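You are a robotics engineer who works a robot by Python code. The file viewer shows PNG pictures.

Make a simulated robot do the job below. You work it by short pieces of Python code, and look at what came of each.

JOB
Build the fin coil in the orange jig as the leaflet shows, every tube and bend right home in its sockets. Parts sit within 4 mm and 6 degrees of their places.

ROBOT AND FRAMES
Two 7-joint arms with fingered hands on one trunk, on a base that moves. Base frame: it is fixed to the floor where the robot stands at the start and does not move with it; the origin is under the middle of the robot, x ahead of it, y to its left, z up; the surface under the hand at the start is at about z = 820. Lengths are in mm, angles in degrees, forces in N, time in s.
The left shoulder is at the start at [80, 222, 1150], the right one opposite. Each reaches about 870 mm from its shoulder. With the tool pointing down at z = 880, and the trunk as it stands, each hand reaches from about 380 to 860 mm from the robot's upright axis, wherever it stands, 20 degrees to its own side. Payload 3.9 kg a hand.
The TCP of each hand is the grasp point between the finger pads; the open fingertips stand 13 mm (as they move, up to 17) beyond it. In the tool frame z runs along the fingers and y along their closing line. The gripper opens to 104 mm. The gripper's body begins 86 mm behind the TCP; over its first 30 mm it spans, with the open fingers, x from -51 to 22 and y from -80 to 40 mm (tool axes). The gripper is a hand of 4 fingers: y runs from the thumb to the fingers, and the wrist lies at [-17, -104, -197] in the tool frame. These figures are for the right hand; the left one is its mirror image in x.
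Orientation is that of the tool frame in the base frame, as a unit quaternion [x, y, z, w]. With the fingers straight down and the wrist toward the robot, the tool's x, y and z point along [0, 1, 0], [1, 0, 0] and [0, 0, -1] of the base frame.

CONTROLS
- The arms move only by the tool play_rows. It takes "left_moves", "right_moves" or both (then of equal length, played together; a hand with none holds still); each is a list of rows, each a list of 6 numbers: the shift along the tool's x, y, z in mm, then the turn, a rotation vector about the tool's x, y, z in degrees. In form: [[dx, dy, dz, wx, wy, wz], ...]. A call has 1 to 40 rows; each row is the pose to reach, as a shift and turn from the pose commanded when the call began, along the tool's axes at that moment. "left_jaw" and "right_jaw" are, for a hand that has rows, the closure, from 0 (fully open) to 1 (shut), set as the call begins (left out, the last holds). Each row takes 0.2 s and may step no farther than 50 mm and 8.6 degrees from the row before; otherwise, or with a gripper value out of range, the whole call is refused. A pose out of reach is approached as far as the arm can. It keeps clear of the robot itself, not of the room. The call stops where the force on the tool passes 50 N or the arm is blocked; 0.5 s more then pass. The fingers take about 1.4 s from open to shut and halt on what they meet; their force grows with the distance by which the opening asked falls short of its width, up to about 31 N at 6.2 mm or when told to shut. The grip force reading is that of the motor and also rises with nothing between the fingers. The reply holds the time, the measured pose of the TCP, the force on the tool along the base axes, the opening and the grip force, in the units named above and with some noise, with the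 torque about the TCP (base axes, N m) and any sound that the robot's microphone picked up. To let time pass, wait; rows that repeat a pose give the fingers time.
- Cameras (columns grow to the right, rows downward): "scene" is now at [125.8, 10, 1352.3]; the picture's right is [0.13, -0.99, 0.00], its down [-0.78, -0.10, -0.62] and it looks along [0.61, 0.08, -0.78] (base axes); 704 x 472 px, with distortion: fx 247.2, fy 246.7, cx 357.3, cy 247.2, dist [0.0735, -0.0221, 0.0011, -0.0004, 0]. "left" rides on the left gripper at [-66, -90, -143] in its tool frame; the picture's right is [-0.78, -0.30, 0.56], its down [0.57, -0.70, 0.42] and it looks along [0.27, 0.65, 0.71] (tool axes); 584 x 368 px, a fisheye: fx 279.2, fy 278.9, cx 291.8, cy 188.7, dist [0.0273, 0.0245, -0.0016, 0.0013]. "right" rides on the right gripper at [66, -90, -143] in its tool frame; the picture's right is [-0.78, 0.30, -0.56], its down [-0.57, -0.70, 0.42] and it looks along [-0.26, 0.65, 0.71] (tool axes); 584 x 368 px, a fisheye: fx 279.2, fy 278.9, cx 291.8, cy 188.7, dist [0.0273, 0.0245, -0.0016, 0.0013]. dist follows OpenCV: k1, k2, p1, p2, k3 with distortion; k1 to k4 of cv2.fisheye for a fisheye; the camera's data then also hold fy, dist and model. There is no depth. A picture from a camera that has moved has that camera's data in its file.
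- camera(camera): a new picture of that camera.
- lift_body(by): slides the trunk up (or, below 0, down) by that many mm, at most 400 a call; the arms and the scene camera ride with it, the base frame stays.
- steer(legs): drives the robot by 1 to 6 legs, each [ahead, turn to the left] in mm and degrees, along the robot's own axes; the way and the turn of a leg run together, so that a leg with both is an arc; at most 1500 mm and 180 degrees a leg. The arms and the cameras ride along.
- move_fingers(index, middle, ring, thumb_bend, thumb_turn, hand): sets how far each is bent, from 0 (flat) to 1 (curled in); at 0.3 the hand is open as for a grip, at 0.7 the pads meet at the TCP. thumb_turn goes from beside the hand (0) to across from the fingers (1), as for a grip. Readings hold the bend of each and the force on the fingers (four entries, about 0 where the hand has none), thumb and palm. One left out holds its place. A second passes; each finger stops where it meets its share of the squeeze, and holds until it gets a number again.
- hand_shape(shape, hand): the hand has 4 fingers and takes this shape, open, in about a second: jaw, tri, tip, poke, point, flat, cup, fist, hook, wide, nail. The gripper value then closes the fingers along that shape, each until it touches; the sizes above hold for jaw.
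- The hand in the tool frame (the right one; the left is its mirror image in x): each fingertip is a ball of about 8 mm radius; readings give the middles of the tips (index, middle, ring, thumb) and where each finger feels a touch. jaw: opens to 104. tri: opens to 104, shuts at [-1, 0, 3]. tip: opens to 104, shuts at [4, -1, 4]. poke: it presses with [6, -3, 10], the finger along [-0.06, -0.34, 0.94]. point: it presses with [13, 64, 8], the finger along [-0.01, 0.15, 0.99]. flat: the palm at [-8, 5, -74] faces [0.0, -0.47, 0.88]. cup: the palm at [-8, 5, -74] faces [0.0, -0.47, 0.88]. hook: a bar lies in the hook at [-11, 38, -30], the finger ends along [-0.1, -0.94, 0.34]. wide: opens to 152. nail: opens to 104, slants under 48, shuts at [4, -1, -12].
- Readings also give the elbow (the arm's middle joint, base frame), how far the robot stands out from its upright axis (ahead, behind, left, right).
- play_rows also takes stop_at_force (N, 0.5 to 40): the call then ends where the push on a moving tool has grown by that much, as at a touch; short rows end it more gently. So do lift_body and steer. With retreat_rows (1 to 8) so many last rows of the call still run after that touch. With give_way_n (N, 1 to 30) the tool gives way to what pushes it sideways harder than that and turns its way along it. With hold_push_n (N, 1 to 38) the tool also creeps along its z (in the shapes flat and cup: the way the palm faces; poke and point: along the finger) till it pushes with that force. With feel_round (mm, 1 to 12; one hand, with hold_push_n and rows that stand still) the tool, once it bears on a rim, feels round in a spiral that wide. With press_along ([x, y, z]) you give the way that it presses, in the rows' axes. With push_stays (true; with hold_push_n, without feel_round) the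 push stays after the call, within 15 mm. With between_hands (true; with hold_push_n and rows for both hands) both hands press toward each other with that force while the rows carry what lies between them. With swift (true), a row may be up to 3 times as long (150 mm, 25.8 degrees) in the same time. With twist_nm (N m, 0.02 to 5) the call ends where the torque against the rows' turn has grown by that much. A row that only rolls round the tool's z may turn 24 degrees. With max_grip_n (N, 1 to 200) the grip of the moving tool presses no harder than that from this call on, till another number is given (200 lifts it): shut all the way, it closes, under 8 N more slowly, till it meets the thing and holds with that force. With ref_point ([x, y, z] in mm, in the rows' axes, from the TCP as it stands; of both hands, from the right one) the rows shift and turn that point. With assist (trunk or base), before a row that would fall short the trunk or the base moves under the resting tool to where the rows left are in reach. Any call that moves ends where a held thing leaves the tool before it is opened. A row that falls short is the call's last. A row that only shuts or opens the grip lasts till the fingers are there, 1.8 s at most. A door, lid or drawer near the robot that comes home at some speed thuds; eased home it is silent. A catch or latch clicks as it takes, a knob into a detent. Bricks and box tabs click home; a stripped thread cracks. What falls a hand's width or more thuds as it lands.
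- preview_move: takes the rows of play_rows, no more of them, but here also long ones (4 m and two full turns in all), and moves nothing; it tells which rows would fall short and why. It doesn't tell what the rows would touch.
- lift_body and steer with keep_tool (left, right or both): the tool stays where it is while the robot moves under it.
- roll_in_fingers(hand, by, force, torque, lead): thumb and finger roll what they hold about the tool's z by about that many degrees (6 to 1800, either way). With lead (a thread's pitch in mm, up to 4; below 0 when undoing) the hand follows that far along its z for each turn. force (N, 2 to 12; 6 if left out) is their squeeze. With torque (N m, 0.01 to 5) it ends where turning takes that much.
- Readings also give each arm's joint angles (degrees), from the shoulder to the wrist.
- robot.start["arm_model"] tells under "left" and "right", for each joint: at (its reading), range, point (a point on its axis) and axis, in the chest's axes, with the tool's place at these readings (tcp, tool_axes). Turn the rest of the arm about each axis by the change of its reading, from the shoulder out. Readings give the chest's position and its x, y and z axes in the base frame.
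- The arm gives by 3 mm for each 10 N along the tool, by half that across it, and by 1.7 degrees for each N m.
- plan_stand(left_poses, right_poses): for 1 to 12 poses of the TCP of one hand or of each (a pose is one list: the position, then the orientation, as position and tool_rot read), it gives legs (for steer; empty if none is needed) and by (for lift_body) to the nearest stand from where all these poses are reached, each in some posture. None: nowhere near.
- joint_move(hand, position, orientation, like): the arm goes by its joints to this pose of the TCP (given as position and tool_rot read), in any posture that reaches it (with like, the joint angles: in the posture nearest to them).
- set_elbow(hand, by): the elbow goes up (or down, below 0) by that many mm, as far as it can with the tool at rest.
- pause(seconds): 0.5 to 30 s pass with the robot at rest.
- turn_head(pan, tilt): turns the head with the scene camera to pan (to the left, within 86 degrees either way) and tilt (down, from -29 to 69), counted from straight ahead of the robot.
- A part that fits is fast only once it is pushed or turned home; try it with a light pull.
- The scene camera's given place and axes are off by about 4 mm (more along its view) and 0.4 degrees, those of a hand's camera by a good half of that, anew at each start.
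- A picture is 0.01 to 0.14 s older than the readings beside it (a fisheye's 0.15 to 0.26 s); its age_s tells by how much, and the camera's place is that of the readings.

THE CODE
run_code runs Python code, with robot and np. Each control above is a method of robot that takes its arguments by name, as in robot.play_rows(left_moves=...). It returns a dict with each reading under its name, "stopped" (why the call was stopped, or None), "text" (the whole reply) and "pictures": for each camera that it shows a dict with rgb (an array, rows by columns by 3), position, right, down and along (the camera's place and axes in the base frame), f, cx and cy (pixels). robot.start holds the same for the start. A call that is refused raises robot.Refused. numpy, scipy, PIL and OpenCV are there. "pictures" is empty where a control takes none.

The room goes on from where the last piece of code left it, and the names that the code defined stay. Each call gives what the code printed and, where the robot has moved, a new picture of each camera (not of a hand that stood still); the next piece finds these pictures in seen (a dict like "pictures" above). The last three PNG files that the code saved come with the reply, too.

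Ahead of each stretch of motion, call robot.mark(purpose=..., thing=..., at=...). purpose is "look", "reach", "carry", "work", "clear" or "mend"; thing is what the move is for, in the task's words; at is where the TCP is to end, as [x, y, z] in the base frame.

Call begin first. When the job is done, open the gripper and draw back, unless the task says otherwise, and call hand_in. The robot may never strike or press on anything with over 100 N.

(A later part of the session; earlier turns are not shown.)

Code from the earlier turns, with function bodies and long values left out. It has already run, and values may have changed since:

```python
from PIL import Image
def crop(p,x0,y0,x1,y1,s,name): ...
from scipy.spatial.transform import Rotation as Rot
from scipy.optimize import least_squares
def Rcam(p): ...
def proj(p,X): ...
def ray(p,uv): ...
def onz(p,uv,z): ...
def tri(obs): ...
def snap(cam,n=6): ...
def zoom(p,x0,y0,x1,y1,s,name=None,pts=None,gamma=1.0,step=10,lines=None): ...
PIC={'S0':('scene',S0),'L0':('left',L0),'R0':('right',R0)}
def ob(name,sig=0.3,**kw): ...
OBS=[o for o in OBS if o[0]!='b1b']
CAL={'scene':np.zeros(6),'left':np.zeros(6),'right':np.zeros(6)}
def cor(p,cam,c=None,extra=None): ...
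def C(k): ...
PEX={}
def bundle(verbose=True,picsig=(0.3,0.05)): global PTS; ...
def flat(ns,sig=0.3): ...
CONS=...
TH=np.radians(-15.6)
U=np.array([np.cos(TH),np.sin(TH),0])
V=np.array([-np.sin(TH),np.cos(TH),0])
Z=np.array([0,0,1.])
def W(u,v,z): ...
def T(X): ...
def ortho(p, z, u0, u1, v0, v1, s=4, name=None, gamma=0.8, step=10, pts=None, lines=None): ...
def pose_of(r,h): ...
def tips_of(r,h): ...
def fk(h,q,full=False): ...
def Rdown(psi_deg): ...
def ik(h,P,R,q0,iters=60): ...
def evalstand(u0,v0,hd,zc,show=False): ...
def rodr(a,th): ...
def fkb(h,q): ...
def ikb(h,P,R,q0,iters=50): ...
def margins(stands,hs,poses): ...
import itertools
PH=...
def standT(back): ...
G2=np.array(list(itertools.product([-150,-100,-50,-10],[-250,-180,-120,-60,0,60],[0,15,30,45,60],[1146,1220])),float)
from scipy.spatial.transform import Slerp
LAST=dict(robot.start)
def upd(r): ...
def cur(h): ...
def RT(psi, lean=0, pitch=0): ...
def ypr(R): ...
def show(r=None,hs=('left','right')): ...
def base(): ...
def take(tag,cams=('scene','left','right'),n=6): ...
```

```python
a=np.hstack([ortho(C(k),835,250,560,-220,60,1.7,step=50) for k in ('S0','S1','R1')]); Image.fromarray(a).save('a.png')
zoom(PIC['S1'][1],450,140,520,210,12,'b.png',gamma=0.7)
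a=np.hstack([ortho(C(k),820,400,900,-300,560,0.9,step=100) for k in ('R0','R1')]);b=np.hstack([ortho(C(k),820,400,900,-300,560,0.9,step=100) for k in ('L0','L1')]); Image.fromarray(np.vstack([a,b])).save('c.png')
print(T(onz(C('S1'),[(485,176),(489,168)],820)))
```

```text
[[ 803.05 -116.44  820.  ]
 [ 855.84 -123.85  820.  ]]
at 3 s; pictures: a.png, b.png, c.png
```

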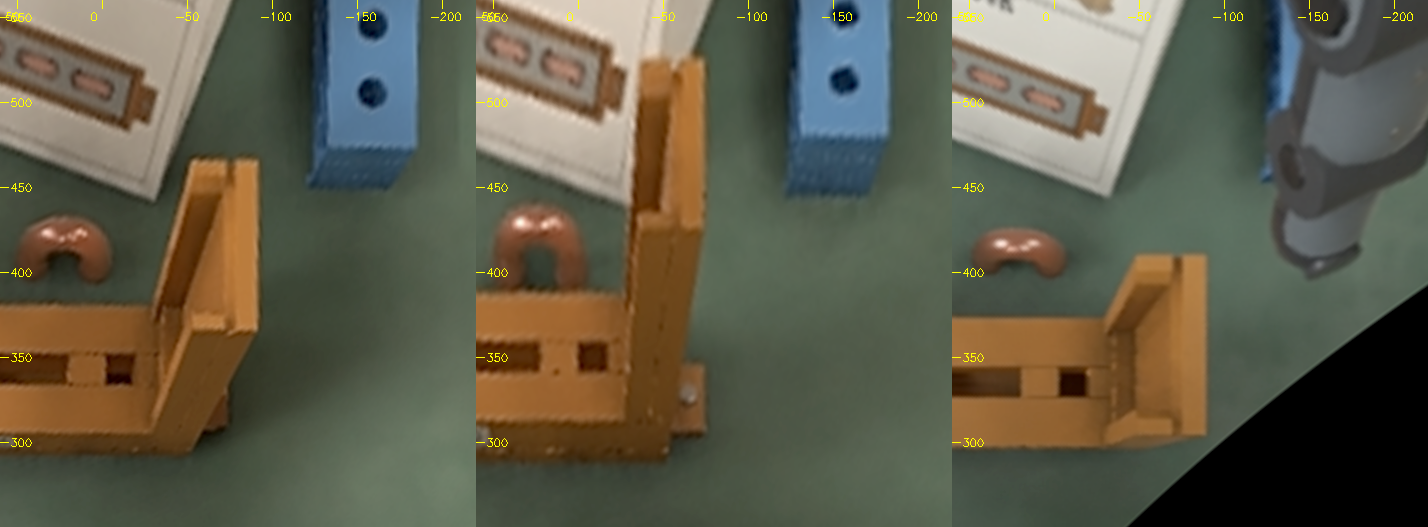

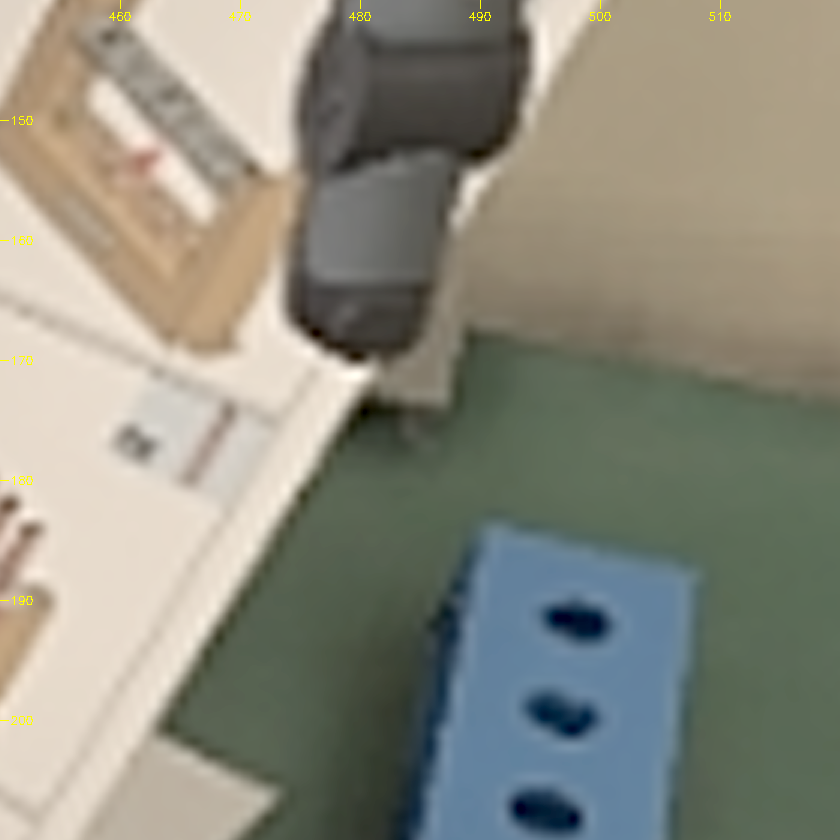

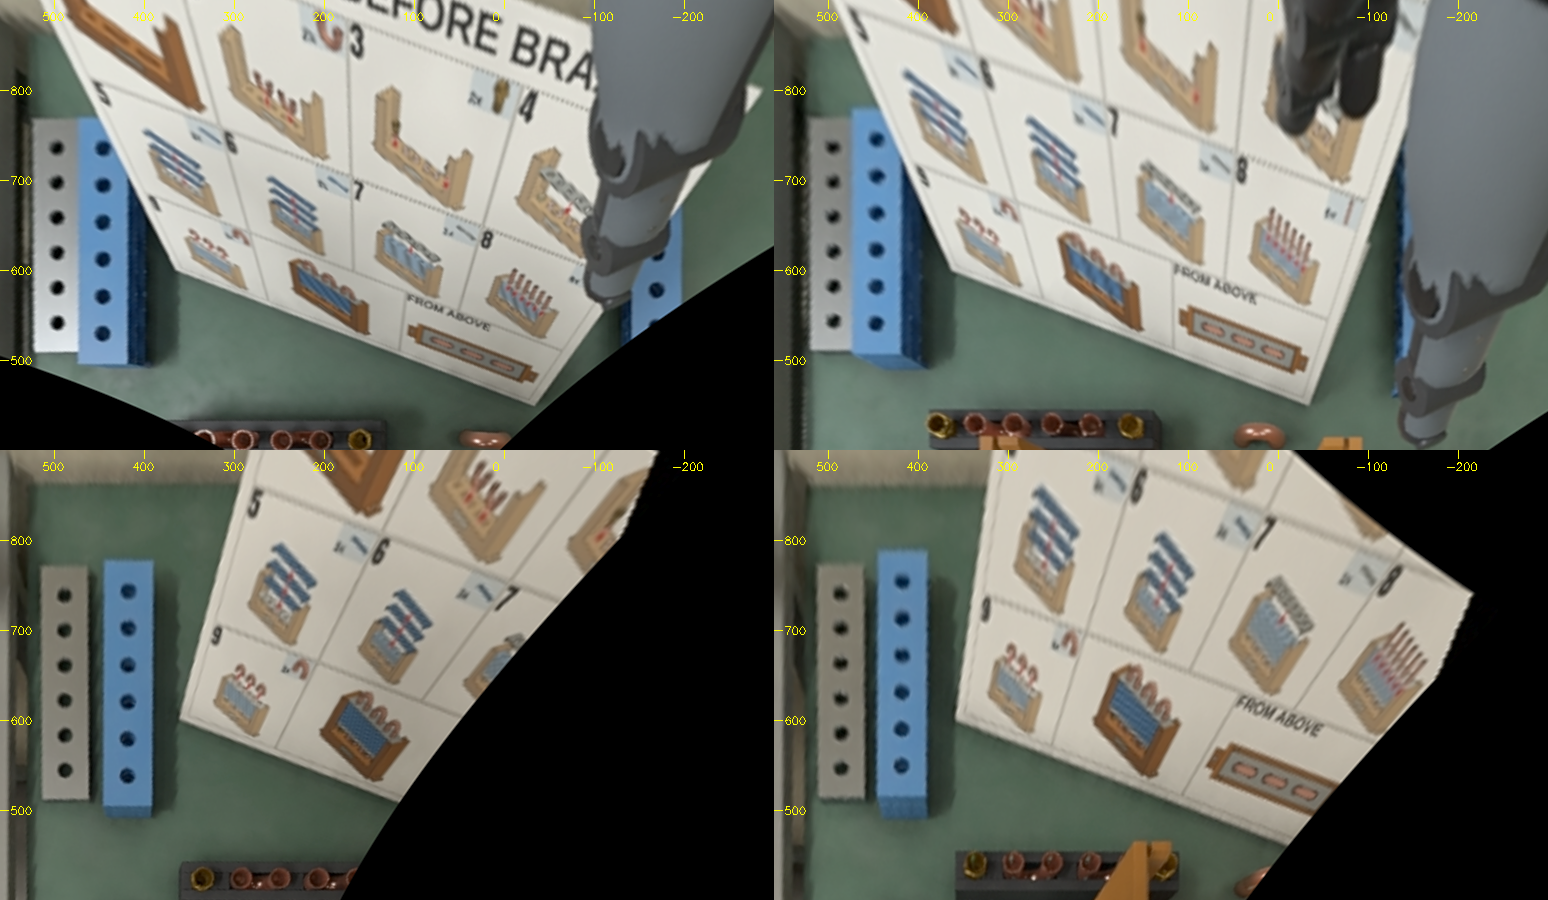

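```python
from scipy.ndimage import map_coordinates, gaussian_filter1d
def edge_search(p,uv,nrm,rng=3.0,pol=0,chan=None,prior=None):
    im=p['rgb'].astype(np.float32); ts=np.arange(-rng-1,rng+1.01,0.125)
    xy=uv[:,None,:]+ts[None,:,None]*nrm[:,None,:]
    vals=np.stack([map_coordinates(im[...,c],[xy[...,1],xy[...,0]],order=3,mode='nearest') for c in range(3)],-1)
    g=gaussian_filter1d(vals,3,axis=1,order=1)*8
    if chan is not None: s=g@np.array(chan,float); s=np.abs(s) if pol==0 else pol*s
    elif pol==0: s=np.linalg.norm(g,axis=2)
    else: s=pol*g.sum(2)/np.sqrt(3)
    s[:,:8]=0;s[:,-8:]=0
    sw=s*np.exp(-0.5*(ts/(prior or 1e3))**2)
    k=sw.argmax(1); st=s[np.arange(len(k)),k]
    if prior:
        for i in range(len(k)):
            while k[i]+1<len(ts) and s[i,k[i]+1]>s[i,k[i]]: k[i]+=1
            while k[i]>0 and s[i,k[i]-1]>s[i,k[i]]: k[i]-=1
    H,Wd=im.shape[:2]
    ok=(k>8)&(k<len(ts)-9)&(uv[:,0]>3)&(uv[:,0]<Wd-4)&(uv[:,1]>3)&(uv[:,1]<H-4)
    return ts[k],st,ok
def circ(c,r,n=40,e1=U,e2=V,a0=0,a1=360,end=False):
    a=np.radians(np.linspace(a0,a1,n,endpoint=end)); return np.array(c)+r*(np.cos(a)[:,None]*e1+np.sin(a)[:,None]*e2)
def fit_circle(p,c,r,pol=0,rng=2.5,chan=None,e1=U,e2=V,a0=0,a1=360,fixr=False):
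    c=np.array(c,float); d=np.zeros(3)
    for it in range(3):
        cc=c+d[0]*e1+d[1]*e2; X=circ(cc,r+d[2],40,e1,e2,a0,a1); uv=proj(p,X)
        tg=proj(p,circ(cc,r+d[2],40,e1,e2,a0+1,a1+1))-uv; n=np.stack([tg[:,1],-tg[:,0]],1); n/=np.linalg.norm(n,axis=1)[:,None]
        n*=np.sign(((uv-proj(p,cc))*n).sum(1))[:,None]
        t,s,ok=edge_search(p,uv,n,rng if it==0 else max(1.5,rng*0.6),pol,chan); q=uv+t[:,None]*n
        w=ok*np.clip(s/(np.median(s)+1e-6),0,1)
        f=lambda x:np.r_[((proj(p,circ(c+x[0]*e1+x[1]*e2,r+x[2],40,e1,e2,a0,a1))-q)*n).sum(1)*w,x[2]*(30 if fixr else 0.3)]
        so=least_squares(f,d,loss='cauchy',f_scale=0.25); d=so.x
    cc=c+d[0]*e1+d[1]*e2
    return proj(p,cc)[0],r+d[2],np.median(np.abs(so.fun)),cc
def fit_line(p,A,B,pol=0,rng=2.5,m=0.15,n=14,chan=None):
    s=np.linspace(m,1-m,n)[:,None]; X=A+(B-A)*s; uv=proj(p,X); tg=proj(p,X+(B-A)*1e-3)-uv
    nn=np.stack([tg[:,1],-tg[:,0]],1); nn/=np.linalg.norm(nn,axis=1)[:,None]
    t,st,ok=edge_search(p,uv,nn,rng,pol,chan)
    return uv+t[:,None]*nn,nn,ok*np.clip(st/(np.median(st)+1e-6),0,1),X,t
def fit_rect(p,u,v,z,du,dv,rng=2.0):
    # axis-parallel rectangle in the table frame: returns centre pixel, size
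    x=np.array([u,v,du,dv],float)
    cs=lambda x:[W(x[0]+a*x[2]/2,x[1]+b*x[3]/2,z) for a,b in((1,1),(1,-1),(-1,-1),(-1,1))]
    for it in range(2):
        c=cs(x); E=[fit_line(p,c[i],c[(i+1)%4],0,rng if it==0 else 1.3,0.2,10) for i in range(4)]
        s=np.linspace(.2,.8,10)[:,None]
        def f(y):
            c=cs(y); return np.r_[np.concatenate([((proj(p,c[i]+(c[(i+1)%4]-c[i])*s)-E[i][0])*E[i][1]).sum(1)*E[i][2] for i in range(4)]),(y[2:]-[du,dv])*0.3]
        so=least_squares(f,x,loss='cauchy',f_scale=0.25); x=so.x
    return proj(p,W(x[0],x[1],z))[0],x,np.median(np.abs(so.fun))
JU,JV,JZ=333.8,86.2,856.3
for k in ('S0','S1','R0','R1','L1'):
    for nm,dv,L in (('h0',95,16.6),('p0',38,55),('p1',-38,55),('h5',-95,16.6)):
        if k=='R0' and nm!='p0' or k=='L1': continue
        uv,x,e=fit_rect(C(k),JU,JV+dv,JZ,16.6,L); print(k,nm,uv,x,round(e,2))
for k in ('S0','S1','R0','R1','L0','L1'):
    print(k,[ (np.round(T(o[3])[:2]-T(PTS[f'{s}{i}'])[:2],1).tolist(),round(o[1],1)) for s in 'gb' for i in (0,2,5) for o in [fit_circle(C(k),PTS[f'{s}{i}'],8.3,1)]])
```

```text
S0 h0 [337.79 294.92] [334.19 182.2   17.48  18.02] 0.06
S0 p0 [362.14 304.56] [334.2  124.52  17.68  55.52] 0.09
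S0 p1 [396.28 318.42] [333.87  48.71  17.66  54.38] 0.08
S0 h5 [423.88 329.63] [333.81  -8.12  17.18  15.98] 0.09
S1 h0 [349.28 238.94] [335.41 182.    17.23  16.83] 0.05
S1 p0 [369.61 245.86] [334.74 125.01  17.22  55.36] 0.08
S1 p1 [398.33 255.49] [334.28  48.99  17.24  55.08] 0.08
S1 h5 [421.28 263.08] [334.23  -8.07  17.07  16.83] 0.07
R0 p0 [ 28.11 339.18] [333.76 124.34  17.57  55.43] 0.06
R1 h0 [ 71.17 210.21] [333.76 180.04  17.55  17.1 ] 0.08
R1 p0 [ 93.63 240.55] [333.32 123.11  17.38  55.  ] 0.05
R1 p1 [127.71 281.36] [332.95  47.14  17.1   55.3 ] 0.05
R1 h5 [155.45 310.58] [333.04  -9.41  17.31  15.48] 0.07
S0 [([-0.3, -0.1], np.float64(7.6)), ([-0.5, 0.1], np.float64(7.4)), ([-0.3, -0.2], np.float64(6.7)), ([0.3, -0.1], np.float64(7.9)), ([-0.0, 0.4], np.float64(7.8)), ([-0.0, -0.0], np.float64(7.7))]
S1 [([-0.8, -0.3], np.float64(7.5)), ([-1.6, 0.3], np.float64(6.9)), ([-0.3, 0.8], np.float64(7.3)), ([-0.2, 0.4], np.float64(6.8)), ([0.6, 0.3], np.float64(7.8)), ([-0.0, 0.3], np.float64(7.1))]
R0 [([-0.2, -0.1], np.float64(7.7)), ([-0.0, 0.0], np.float64(7.6)), ([-0.3, -0.1], np.float64(7.2)), ([-0.2, -0.3], np.float64(8.0)), ([0.1, -0.3], np.float64(7.8)), ([-0.1, 0.1], np.float64(7.8))]
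R1 [([-2.0, -3.6], np.float64(7.5)), ([-2.8, -3.8], np.float64(7.3)), ([-3.7, -3.5], np.float64(6.7)), ([-1.8, -3.3], np.float64(7.6)), ([-2.2, -3.1], np.float64(7.7)), ([-2.9, -3.0], np.float64(7.3))]
L0 [([0.2, 0.4], np.float64(7.9)), ([0.3, 0.3], np.float64(7.7)), ([0.0, 0.4], np.float64(7.7)), ([0.2, 0.2], np.float64(7.8)), ([0.4, -0.1], np.float64(7.8)), ([0.2, 0.1], np.float64(8.0))]
L1 [([-1.8, -2.8], np.float64(7.4)), ([-2.3, -2.5], np.float64(6.5)), ([-1.8, -2.9], np.float64(7.4)), ([-0.6, -3.5], np.float64(8.0)), ([-1.0, -3.3], np.float64(7.7)), ([-1.5, -3.0], np.float64(7.2))]
at 3 s; pictures: none, as the robot has not moved
```

```python
def addob(name,k,uv,sig):
    global OBS
    OBS[:]=[o for o in OBS if not(o[0]==name and o[1]==k)]; OBS.append((name,k,np.array(uv,float),sig))
for k in ('S0','S1','R0','R1'):
    for nm,dv,L in (('h0',95,16.6),('p0',38,55),('p1',-38,55),('h5',-95,16.6)):
        if k=='R0' and nm!='p0': continue
        uv,x,e=fit_rect(C(k),JU,JV+dv,JZ,17.2,L); addob('j'+nm,k,uv,0.15)
for k in ('S0','S1','R0','R1','L0','L1'):
    off=W(-1.5,-3,0) if k in('R1','L1') else 0
    for s in 'gb':
        for i in range(6):
            if s=='b' and i==5 and k in('R0','R1'): continue
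            o=fit_circle(C(k),PTS[f'{s}{i}']+off,7.7,1); addob(f'{s}{i}',k,o[0],0.15)
ob('stubL',0.4,R1=(63.5,108.3),L1=(433.2,173.3));ob('stubR',0.4,R1=(124.7,193.3))
ob('b1a',0.4,R1=(73.8,122.7),L1=(453.2,164.7));ob('b1b',0.4,R1=(85,139.3),L1=(473.7,156));ob('b2a',0.4,R1=(97,156.3),L1=(493.8,147.5));ob('b2b',0.4,R1=(110.3,174))
ob('t00',0.4,L1=(377.2,233.2));ob('t01',0.4,L1=(409.2,221.2));ob('t02',0.4,L1=(441.8,208.8));ob('t12',0.4,L1=(452.3,237.3))
ob('t10',0.4,L1=(383.8,260.8),S0=(201,251.5));ob('t11',0.4,L1=(417.6,249.8),S0=(219.5,258.5))
ob('postLfar',0.5,S0=(321.7,242),R1=(69,127.7),L1=(510,128.5));ob('postLnear',0.5,S0=(302.7,270.3),R1=(14,156),L1=(539.5,174.5))
ob('postRfar',0.5,S0=(472.7,294.5),R1=(222.5,311.7));ob('postRnear',0.5,S0=(466.3,335.8),R1=(180,361.3))
ob('leafBR',0.6,R1=(211.3,273.3)); ob('leafBL',0.6,R1=(139,83.5),L1=(397,120))
def pitchc(ns,sig=0.15):
    return lambda P:np.array([(np.linalg.norm(P[a]-P[b])-38)/sig for a,b in zip(ns[:-1],ns[1:])])
CONS+=[flat(['jh0','jp0','jp1','jh5','p1FL'],0.15),flat(['postLfar','postLnear','postRfar','postRnear'])]
bundle()
for n,x in PTS.items(): print(n,T(x),end=' | ')
```

```text
cost 53.741284970784136 n 448
scene [ 0.95  4.4   3.65 -0.08  0.04 -0.05]
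left [-0.29 -0.5  -1.29 -0.32 -0.23 -0.22]
right [-0.15 -0.9  -0.11  0.08  0.12  0.  ]
L0 rms 0.17 ex [ 0.42 -0.19 -0.2  -0.02  0.05 -0.05] []
L1 rms 0.21 ex [-0.44  0.17  0.17 -0.   -0.07  0.03] [('leafBL', array([ 0.2, -0.8]))]
R0 rms 0.16 ex [-0.06  0.06  0.1  -0.05  0.02 -0.03] []
R1 rms 0.14 ex [ 0.06 -0.1  -0.11  0.06 -0.01  0.03] []
S0 rms 0.21 ex [-0.05 -0.08  0.06  0.01 -0.01 -0.02] [('bNL', array([-0.8,  0.1]))]
S1 rms 0.07 ex [ 0.06  0.13 -0.04 -0.02  0.01  0.01] []
b0 [524.22 418.86 852.6 ] | b1 [562.55 418.88 852.55] | b1a [415.12 303.97 869.47] | b1b [415.22 265.56 869.49] | b2 [600.73 418.82 852.6 ] | b2a [414.96 227.68 869.46] | b2b [414.78 189.08 869.51] | b3 [639.   418.85 852.56] | b4 [677.23 418.86 852.5 ] | b5 [715.52 418.97 852.57] | bFL [746.71 443.77 852.64] | bNL [493.21 444.47 852.55] | bNR [493.6  392.87 852.6 ] | bNRb [495.14 393.7  815.6 ] | g0 [540.71 488.19 828.13] | g1 [578.77 488.29 828.22] | g2 [617.16 489.03 827.97] | g3 [655.39 489.12 828.11] | g4 [693.67 489.26 828.15] | g5 [731.72 489.89 828.14] | gFL [763.37 515.56 828.15] | gNL [508.74 512.54 828.14] | jh0 [335.38 181.44 855.23] | jh5 [335.04  -8.69 855.24] | jp0 [335.09 124.15 855.26] | jp1 [334.89  48.13 855.25] | leafBL [600.51 363.31 821.93] | leafBR [451.2  -33.14 821.98] | p1FL [343.38 151.8  855.22] | p1FR [343.42  96.24 855.18] | p1NL [326.6  151.25 855.11] | p1NR [326.66  96.   855.17] | postLfar [371.55 226.78 975.81] | postLnear [299.28 226.5  976.05] | postRfar [370.47 -54.71 975.96] | postRnear [298.22 -54.48 975.93] | rkFR [433.83 131.63 855.93] | rkNL [396.57 362.94 850.74] | rkNLb [396.14 360.69 817.98] | rkNR [396.55 131.44 856.8 ] | rkNRb [395.5  131.06 820.43] | stubL [414.92 341.98 866.84] | stubR [415.   150.7  866.76] | t00 [312.04 441.82 954.11] | t01 [312.99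 396.69 954.21] | t02 [313.44 351.6  954.27] | t10 [273.08 441.71 951.95] | t11 [272.95 395.73 954.12] | t12 [273.46 350.56 954.24] |
at 3 s; pictures: none, as the robot has not moved
```

```python
def plan(h,wps,vmax=36,wmax=7.5,nmin=2,blend=25,start=None,ease=True):
    # wps: list of (P base, R); rounded corners, eased speed
    p0,R0_=cur(h) if start is None else start
    Ps=[p0]+[np.array(w[0],float) for w in wps]; Rs=[R0_]+[w[1] for w in wps]
    seg=[max(np.linalg.norm(Ps[i+1]-Ps[i])/vmax,np.degrees(Rot.from_matrix(Rs[i].T@Rs[i+1]).magnitude())/wmax,1e-3) for i in range(len(wps))]
    s=np.r_[0,np.cumsum(seg)]; sl=Slerp(s,Rot.from_matrix(np.array(Rs))); PA=np.array(Ps)
    def at(t):
        w=min(blend/vmax,t,s[-1]-t) if len(wps)>1 else 0
        tt=np.clip(t+np.linspace(-w,w,9),0,s[-1])
        return np.array([np.interp(tt,s,PA[:,k]).mean() for k in range(3)]),sl(tt).mean().as_matrix()
    n=max(nmin,int(np.ceil(s[-1]+(1.2 if ease else 0))))
    v=np.ones(n)
    if ease and n>2: v[0]=0.5; v[-1]=0.35
    if ease and n>4: v[-2]=0.75
    t=np.cumsum(v)/v.sum()*s[-1]
    return [at(min(x,s[-1])) for x in t],(p0,R0_)
def torows(poses,st):
    p0,R0_=st
    return [[float(x) for x in np.r_[R0_.T@(p-p0),np.degrees(Rot.from_matrix(R0_.T@R).as_rotvec())]] for p,R in poses]
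def go(h,wps,jaw=None,vmax=36,wmax=7.5,nmin=2,blend=25,hold=0,preview=False,quiet=False,ease=True,**kw):
    poses,st=plan(h,wps,vmax,wmax,nmin,blend,ease=ease); rows=torows(poses,st); rows+= [rows[-1]]*hold
    a={h+'_moves':rows}
    if preview: r=robot.preview_move(**a); print(len(rows),r['text']); return r
    if jaw is not None: a[h+'_jaw']=float(jaw)
    r=upd(robot.play_rows(**a,**kw))
    if not quiet: show(r,(h,))
    return r
def go2(wl,wr,lj=None,rj=None,vmax=36,wmax=7.5,preview=False,delay=(0,0),**kw):
    rl=torows(*plan('left',wl,vmax,wmax)); rr=torows(*plan('right',wr,vmax,wmax))
    rl=[[0.]*6]*delay[0]+rl; rr=[[0.]*6]*delay[1]+rr
    n=max(len(rl),len(rr)); rl+=[rl[-1]]*(n-len(rl)); rr+=[rr[-1]]*(n-len(rr))
    a=dict(left_moves=rl,right_moves=rr)
    if preview: r=robot.preview_move(**a); print(n,r['text']); return r
    if lj is not None: a['left_jaw']=float(lj)
    if rj is not None: a['right_jaw']=float(rj)
    r=upd(robot.play_rows(**a,**kw)); show(r); return r
def mark(purpose,thing,P): robot.mark(purpose=purpose,thing=thing,at=[float(round(x,1)) for x in P])
def tcp_for(X,R,off): return np.array(X)-R@np.array(off,float)
Rg=RT(30); Pg=tcp_for(W(414.8,189.1,865.5),Rg,[-1.5,1,6])
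wps=[(Pg+W(-10,-25,135),Rg),(Pg+50*Z,Rg)]
go('right',wps,preview=True)
go('right',wps+[(Pg,Rg)],preview=True)
```

```text
11 every row is in reach
right fingertips at the last pose, as now bent (base frame): [[503.0, 98.0, 918.0], [509.0, 76.0, 917.0], [450.0, 41.0, 969.0], [390.0, 57.0, 920.0]]
12 every row is in reach
right fingertips at the last pose, as now bent (base frame): [[503.0, 98.0, 868.0], [509.0, 76.0, 867.0], [450.0, 41.0, 919.0], [390.0, 57.0, 870.0]]
at 3 s; pictures: scene
```

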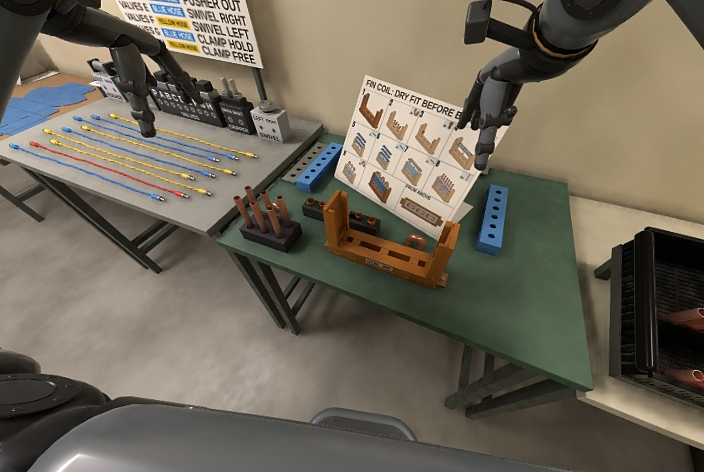

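```python
mark('reach','first lower bend',Pg)
go('right',wps,jaw=0.68)
take(2,('scene','right'))
zoom(PIC['R2'][1],140,120,400,368,5,'a.png',gamma=0.7,step=20,pts=proj(C('R2'),np.vstack([tips_of(LAST,'right'),PTS['b2b'],PTS['b2a'],PTS['stubR']])))
```

```text
t 6.1 stopped None
right T [412.7 188.7 918.4] ypr [30.   0.1  0.2] F(T) [-0.4 -0.5  0.8] M [0.05 0.   0.01] w 32.6 grip 0.1 tri
   tips [[8.8, 24.2, 3.3], [-10.8, 24.3, 4.2], [-29.6, -6.6, -53.7], [0.4, -25.6, 3.5]] ff [0.1, 0.0, 0.1, 0.0, 0.0, 0.1] bend [0.58, 0.57, 0.95, 0.59, 1.0]
   q [69.6, 29.6, -55.2, 81.7, -133.5, 74.1, -133.0] elbow [ 272. -218. 1092.]
    ["right joints allow a turn about the tool's z of: [100.0, -30.0]"]
at 6 s; pictures: scene, right, a.png
```

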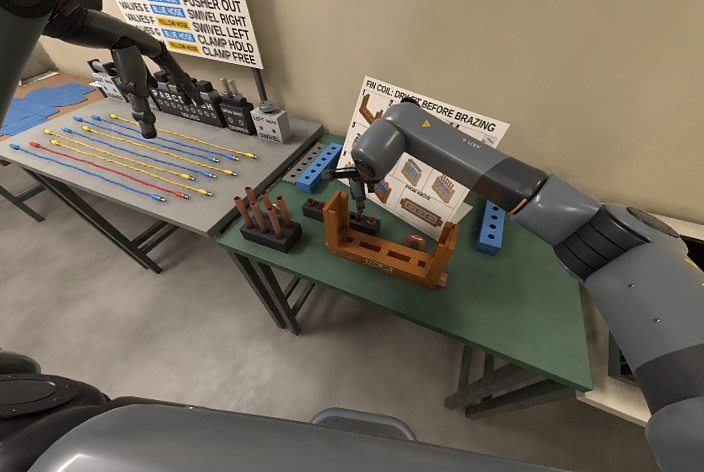

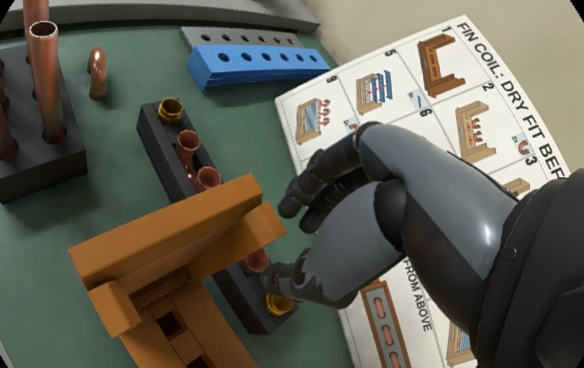

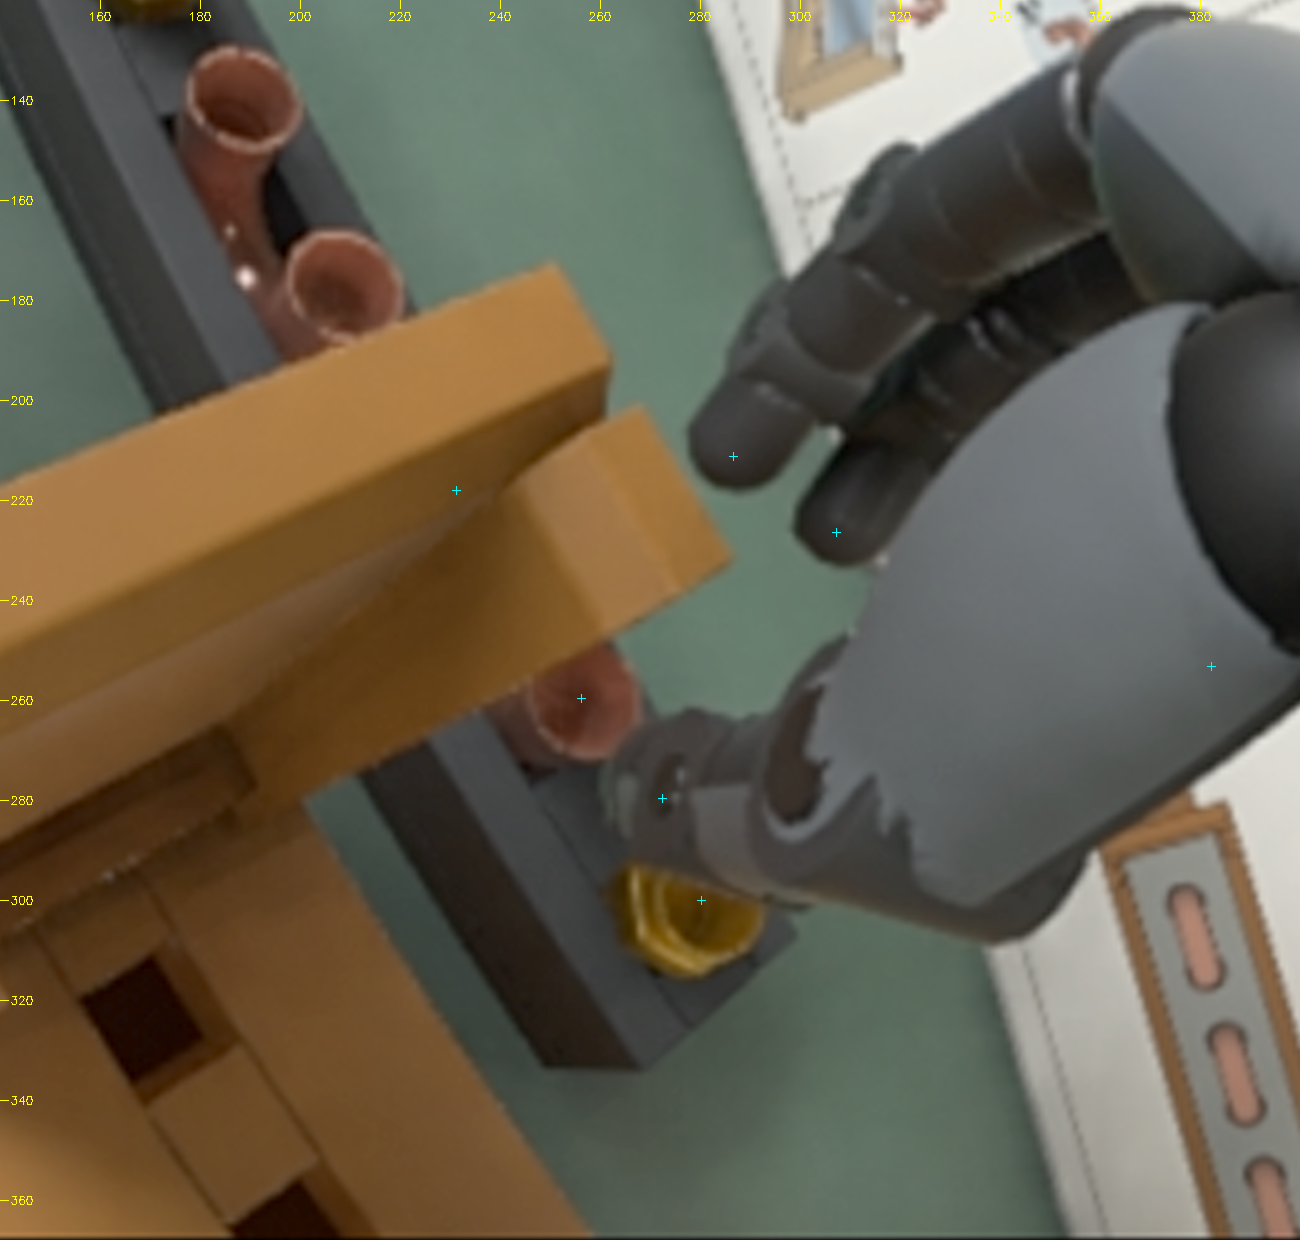

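```python
MOUNT={}
for h in('left','right'):
    p,R=pose_of(robot.start,h); pic=robot.start['pictures'][h]
    MOUNT[h]=(R.T@(pic['position']-p),R.T@Rcam(pic).T); print(h,MOUNT[h][0],MOUNT[h][1].T.round(4).tolist())
def pose_from_pic(h,pic):
    R=Rcam(pic).T@MOUNT[h][1].T; return pic['position']-R@MOUNT[h][0],R
for pic in (seen['right'],PIC['R2'][1],robot.camera(camera='right')['pictures']['right']):
    p,R=pose_from_pic('right',pic); print(T(p),ypr(R),pic['age_s'])
for k,h in (('R1','right'),('L1','left')):
    p,R=pose_from_pic(h,PIC[k][1]); print(k,T(p),ypr(R))
print('target',T(Pg+50*Z), base())
```

```text
left [ -65.2   -88.6  -143.68] [[-0.7764, -0.2938, 0.5575], [0.5714, -0.7014, 0.4261], [0.2659, 0.6494, 0.7125]]
right [  65.33  -88.61 -143.1 ] [[-0.7773, 0.2953, -0.5556], [-0.5708, -0.7023, 0.4254], [-0.2646, 0.6478, 0.7144]]
[410.94 188.27 918.77] [30.05  0.04  0.19] 0.228
[410.94 188.27 918.77] [30.05  0.04  0.19] 0.228
[410.94 188.27 918.77] [30.05  0.04  0.19] 0.228
R1 [ 382.95  -22.12 1136.01] [15.64 -0.13  0.02]
L1 [ 240.44  444.92 1153.62] [15.57 -0.04  0.16]
target [413.18 189.9  921.5 ] (array([-155.7,  -42.9, 1148. ]), np.float64(15.6))
at 6 s; pictures: none, as the robot has not moved
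```

```python
r=robot.preview_move(right_moves=[[0,0,0,0,0,0]]); print({k:v for k,v in r.items() if k!='pictures'})
NOM={}
Rm=np.array([[-0.777,0.2946,-0.5565],[-0.571,-0.7018,0.4257],[-0.2652,0.6486,0.7134]]); u_,s_,v_=np.linalg.svd(Rm); Rm=u_@v_
NOM['right']=(np.array([66,-90,-143.]),Rm)
Rl=Rm*np.array([-1,1,1]); Rl[0]*=-1
NOM['left']=(np.array([-66,-90,-143.]),Rl); print(Rl)
def withpose(pic,h,P,R):
    q=dict(pic); q['position_raw']=pic.get('position_raw',pic['position']); q['position']=P+R@NOM[h][0]; q['right'],q['down'],q['along']=NOM[h][1]@R.T; q['tcp']=(P.copy(),R.copy()); return q
POSE={'L0':pose_of(robot.start,'left'),'R0':pose_of(robot.start,'right'),
 'L1':(W(241.7,447.8,1154.6),RT(15.6,0,0)),'R1':(W(385.2,-20.7,1137.9),RT(15.66,-0.1,-0.05)),'R2':cur('right')}
for k,(P_,R_) in POSE.items():
    h=PIC[k][0]; q=withpose(PIC[k][1],h,P_,R_); print(k,T(q['position_raw']-q['position']),np.degrees(Rot.from_matrix(Rcam(q).T@Rcam(PIC[k][1])).as_rotvec())); PIC[k]=(h,q)
for k in('S0','S1','S2'): print(k,T(PIC[k][1]['position']),PIC[k][1]['along'],PIC[k][1]['right'])
for c in CAL: CAL[c][:]=0
PEX.clear()
bundle(picsig=(0.5,0.06))
for n,x in PTS.items(): print(n,T(x),end=' | ')
```

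```text
{'stopped': None, 'text': 'every row is in reach\nright fingertips at the last pose, as now bent (base frame): [[469.0, 86.0, 917.0], [474.0, 67.0, 917.0], [449.0, 41.0, 975.0], [423.0, 65.0, 918.0]]', 'every row is in reach': '', 'right fingertips at the last pose, as now bent (base frame)': [[469.0, 86.0, 917.0], [474.0, 67.0, 917.0], [449.0, 41.0, 975.0], [423.0, 65.0, 918.0]]}
[[-0.78 -0.29  0.56]
 [ 0.57 -0.7   0.43]
 [ 0.27  0.65  0.71]]
L0 [1.13 1.14 0.68] [-0.05  0.07 -0.  ]
R0 [ 1.52 -0.27  0.1 ] [-0.04 -0.07 -0.01]
L1 [ 0.19 -1.51  0.  ] [-0.02 -0.1   0.03]
R1 [-0.56 -1.54 -1.71] [-0.01 -0.14  0.02]
R2 [-0.47 -0.39  0.31] [ 0.03 -0.01 -0.07]
S0 [ 118.48   43.46 1352.3 ] [ 0.61  0.08 -0.78] [ 0.13 -0.99  0.  ]
S1 [ -36.69    0.14 1352.3 ] [ 0.62  0.08 -0.78] [ 0.13 -0.99  0.  ]
S2 [ -36.66    0.04 1353.9 ] [ 0.62  0.08 -0.78] [ 0.13 -0.99 -0.  ]
cost 45.49208099888577 n 448
scene [-0.57  2.56  3.81 -0.17  0.13  0.05]
left [ 0.06 -1.3  -1.36 -0.23  0.   -0.1 ]
right [-0.61 -0.37 -0.48 -0.11 -0.01  0.04]
L0 rms 0.16 ex [-0.   -0.25 -0.24 -0.01 -0.03 -0.04] []
L1 rms 0.19 ex [ 0.01  0.11  0.17 -0.01  0.03  0.03] []
R0 rms 0.16 ex [ 0.   -0.38  0.13  0.    0.01  0.  ] []
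R1 rms 0.14 ex [-0.07  0.33 -0.15 -0.02 -0.01  0.  ] []
S0 rms 0.21 ex [-0.02  0.17 -0.1  -0.02 -0.01 -0.02] []
S1 rms 0.08 ex [-0.   -0.08  0.15  0.01  0.01  0.03] []
b0 [520.81 415.59 857.35] | b1 [558.69 415.46 857.31] | b1a [412.83 302.39 873.81] | b1b [412.86 264.29 873.82] | b2 [596.39 415.26 857.38] | b2a [412.52 226.76 873.79] | b2b [412.37 188.51 873.84] | b3 [634.18 415.15 857.36] | b4 [671.91 415.01 857.31] | b5 [709.69 414.98 857.39] | bFL [740.46 439.39 857.42] | bNL [490.21 440.96 857.33] | bNR [490.5  389.94 857.38] | bNRb [491.97 390.72 820.73] | g0 [537.08 483.93 833.34] | g1 [574.67 483.87 833.44] | g2 [612.56 484.46 833.2 ] | g3 [650.29 484.4  833.35] | g4 [688.04 484.39 833.4 ] | g5 [725.57 484.86 833.41] | gFL [756.81 510.1  833.39] | gNL [505.58 508.06 833.37] | jh0 [333.72 181.23 859.35] | jh5 [333.09  -7.52 859.35] | jp0 [333.32 124.4  859.39] | jp1 [333.04  48.9  859.36] | leafBL [596.08 360.37 826.95] | leafBR [448.01 -31.65 826.88] | p1FL [341.56 151.81 859.35] | p1FR [341.53  96.74 859.32] | p1NL [324.92 151.29 859.26] | p1NR [324.92  96.54 859.31] | postLfar [369.95 226.35 978.78] | postLnear [298.19 226.34 979.02] | postRfar [368.59 -53.24 978.93] | postRnear [296.82 -52.92 978.9 ] | rkFR [431.11 131.61 860.38] | rkNL [394.54 360.73 855.42] | rkNLb [394.05 358.44 823.  ] | rkNR [394.21 131.49 861.18] | rkNRb [393.1  131.14 825.11] | stubL [412.68 340.01 871.29] | stubR [412.53 150.48 871.2 ] | t00 [311.28 439.41 957.6 ] | t01 [312.09 394.76 957.7 ] | t02 [312.4  350.13 957.76] | t10 [272.67 439.65 955.39] | t11 [272.47 394.21 957.38] | t12 [272.82 349.25 957.74] |
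at 6 s; pictures: scene
```

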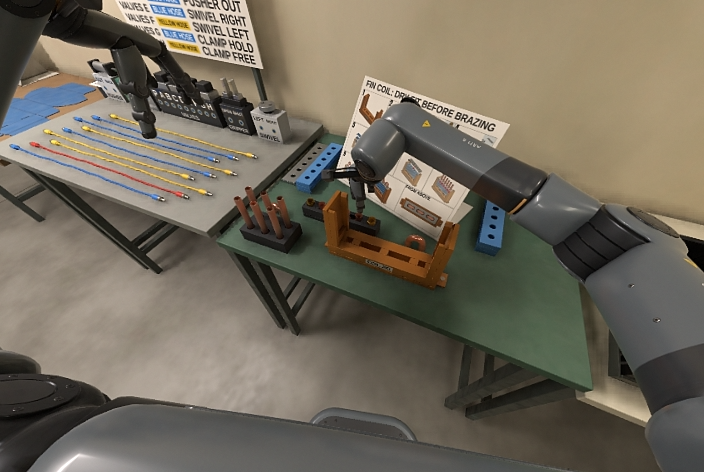

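```python
zoom(PIC['R2'][1],0,0,330,220,4.5,'a.png',gamma=0.7,step=20,pts=proj(C('R2'),np.array(list(PTS.values()))))
zoom(PIC['R2'][1],240,185,330,325,9,'b.png',gamma=0.6,pts=proj(C('R2'),tips_of(LAST,'right')))
zoom(PIC['R2'][1],60,160,300,368,5.5,'c.png',gamma=0.7,step=20,pts=proj(C('R2'),np.array(list(PTS.values()))))
```

```text
at 6 s; pictures: a.png, b.png, c.png
```

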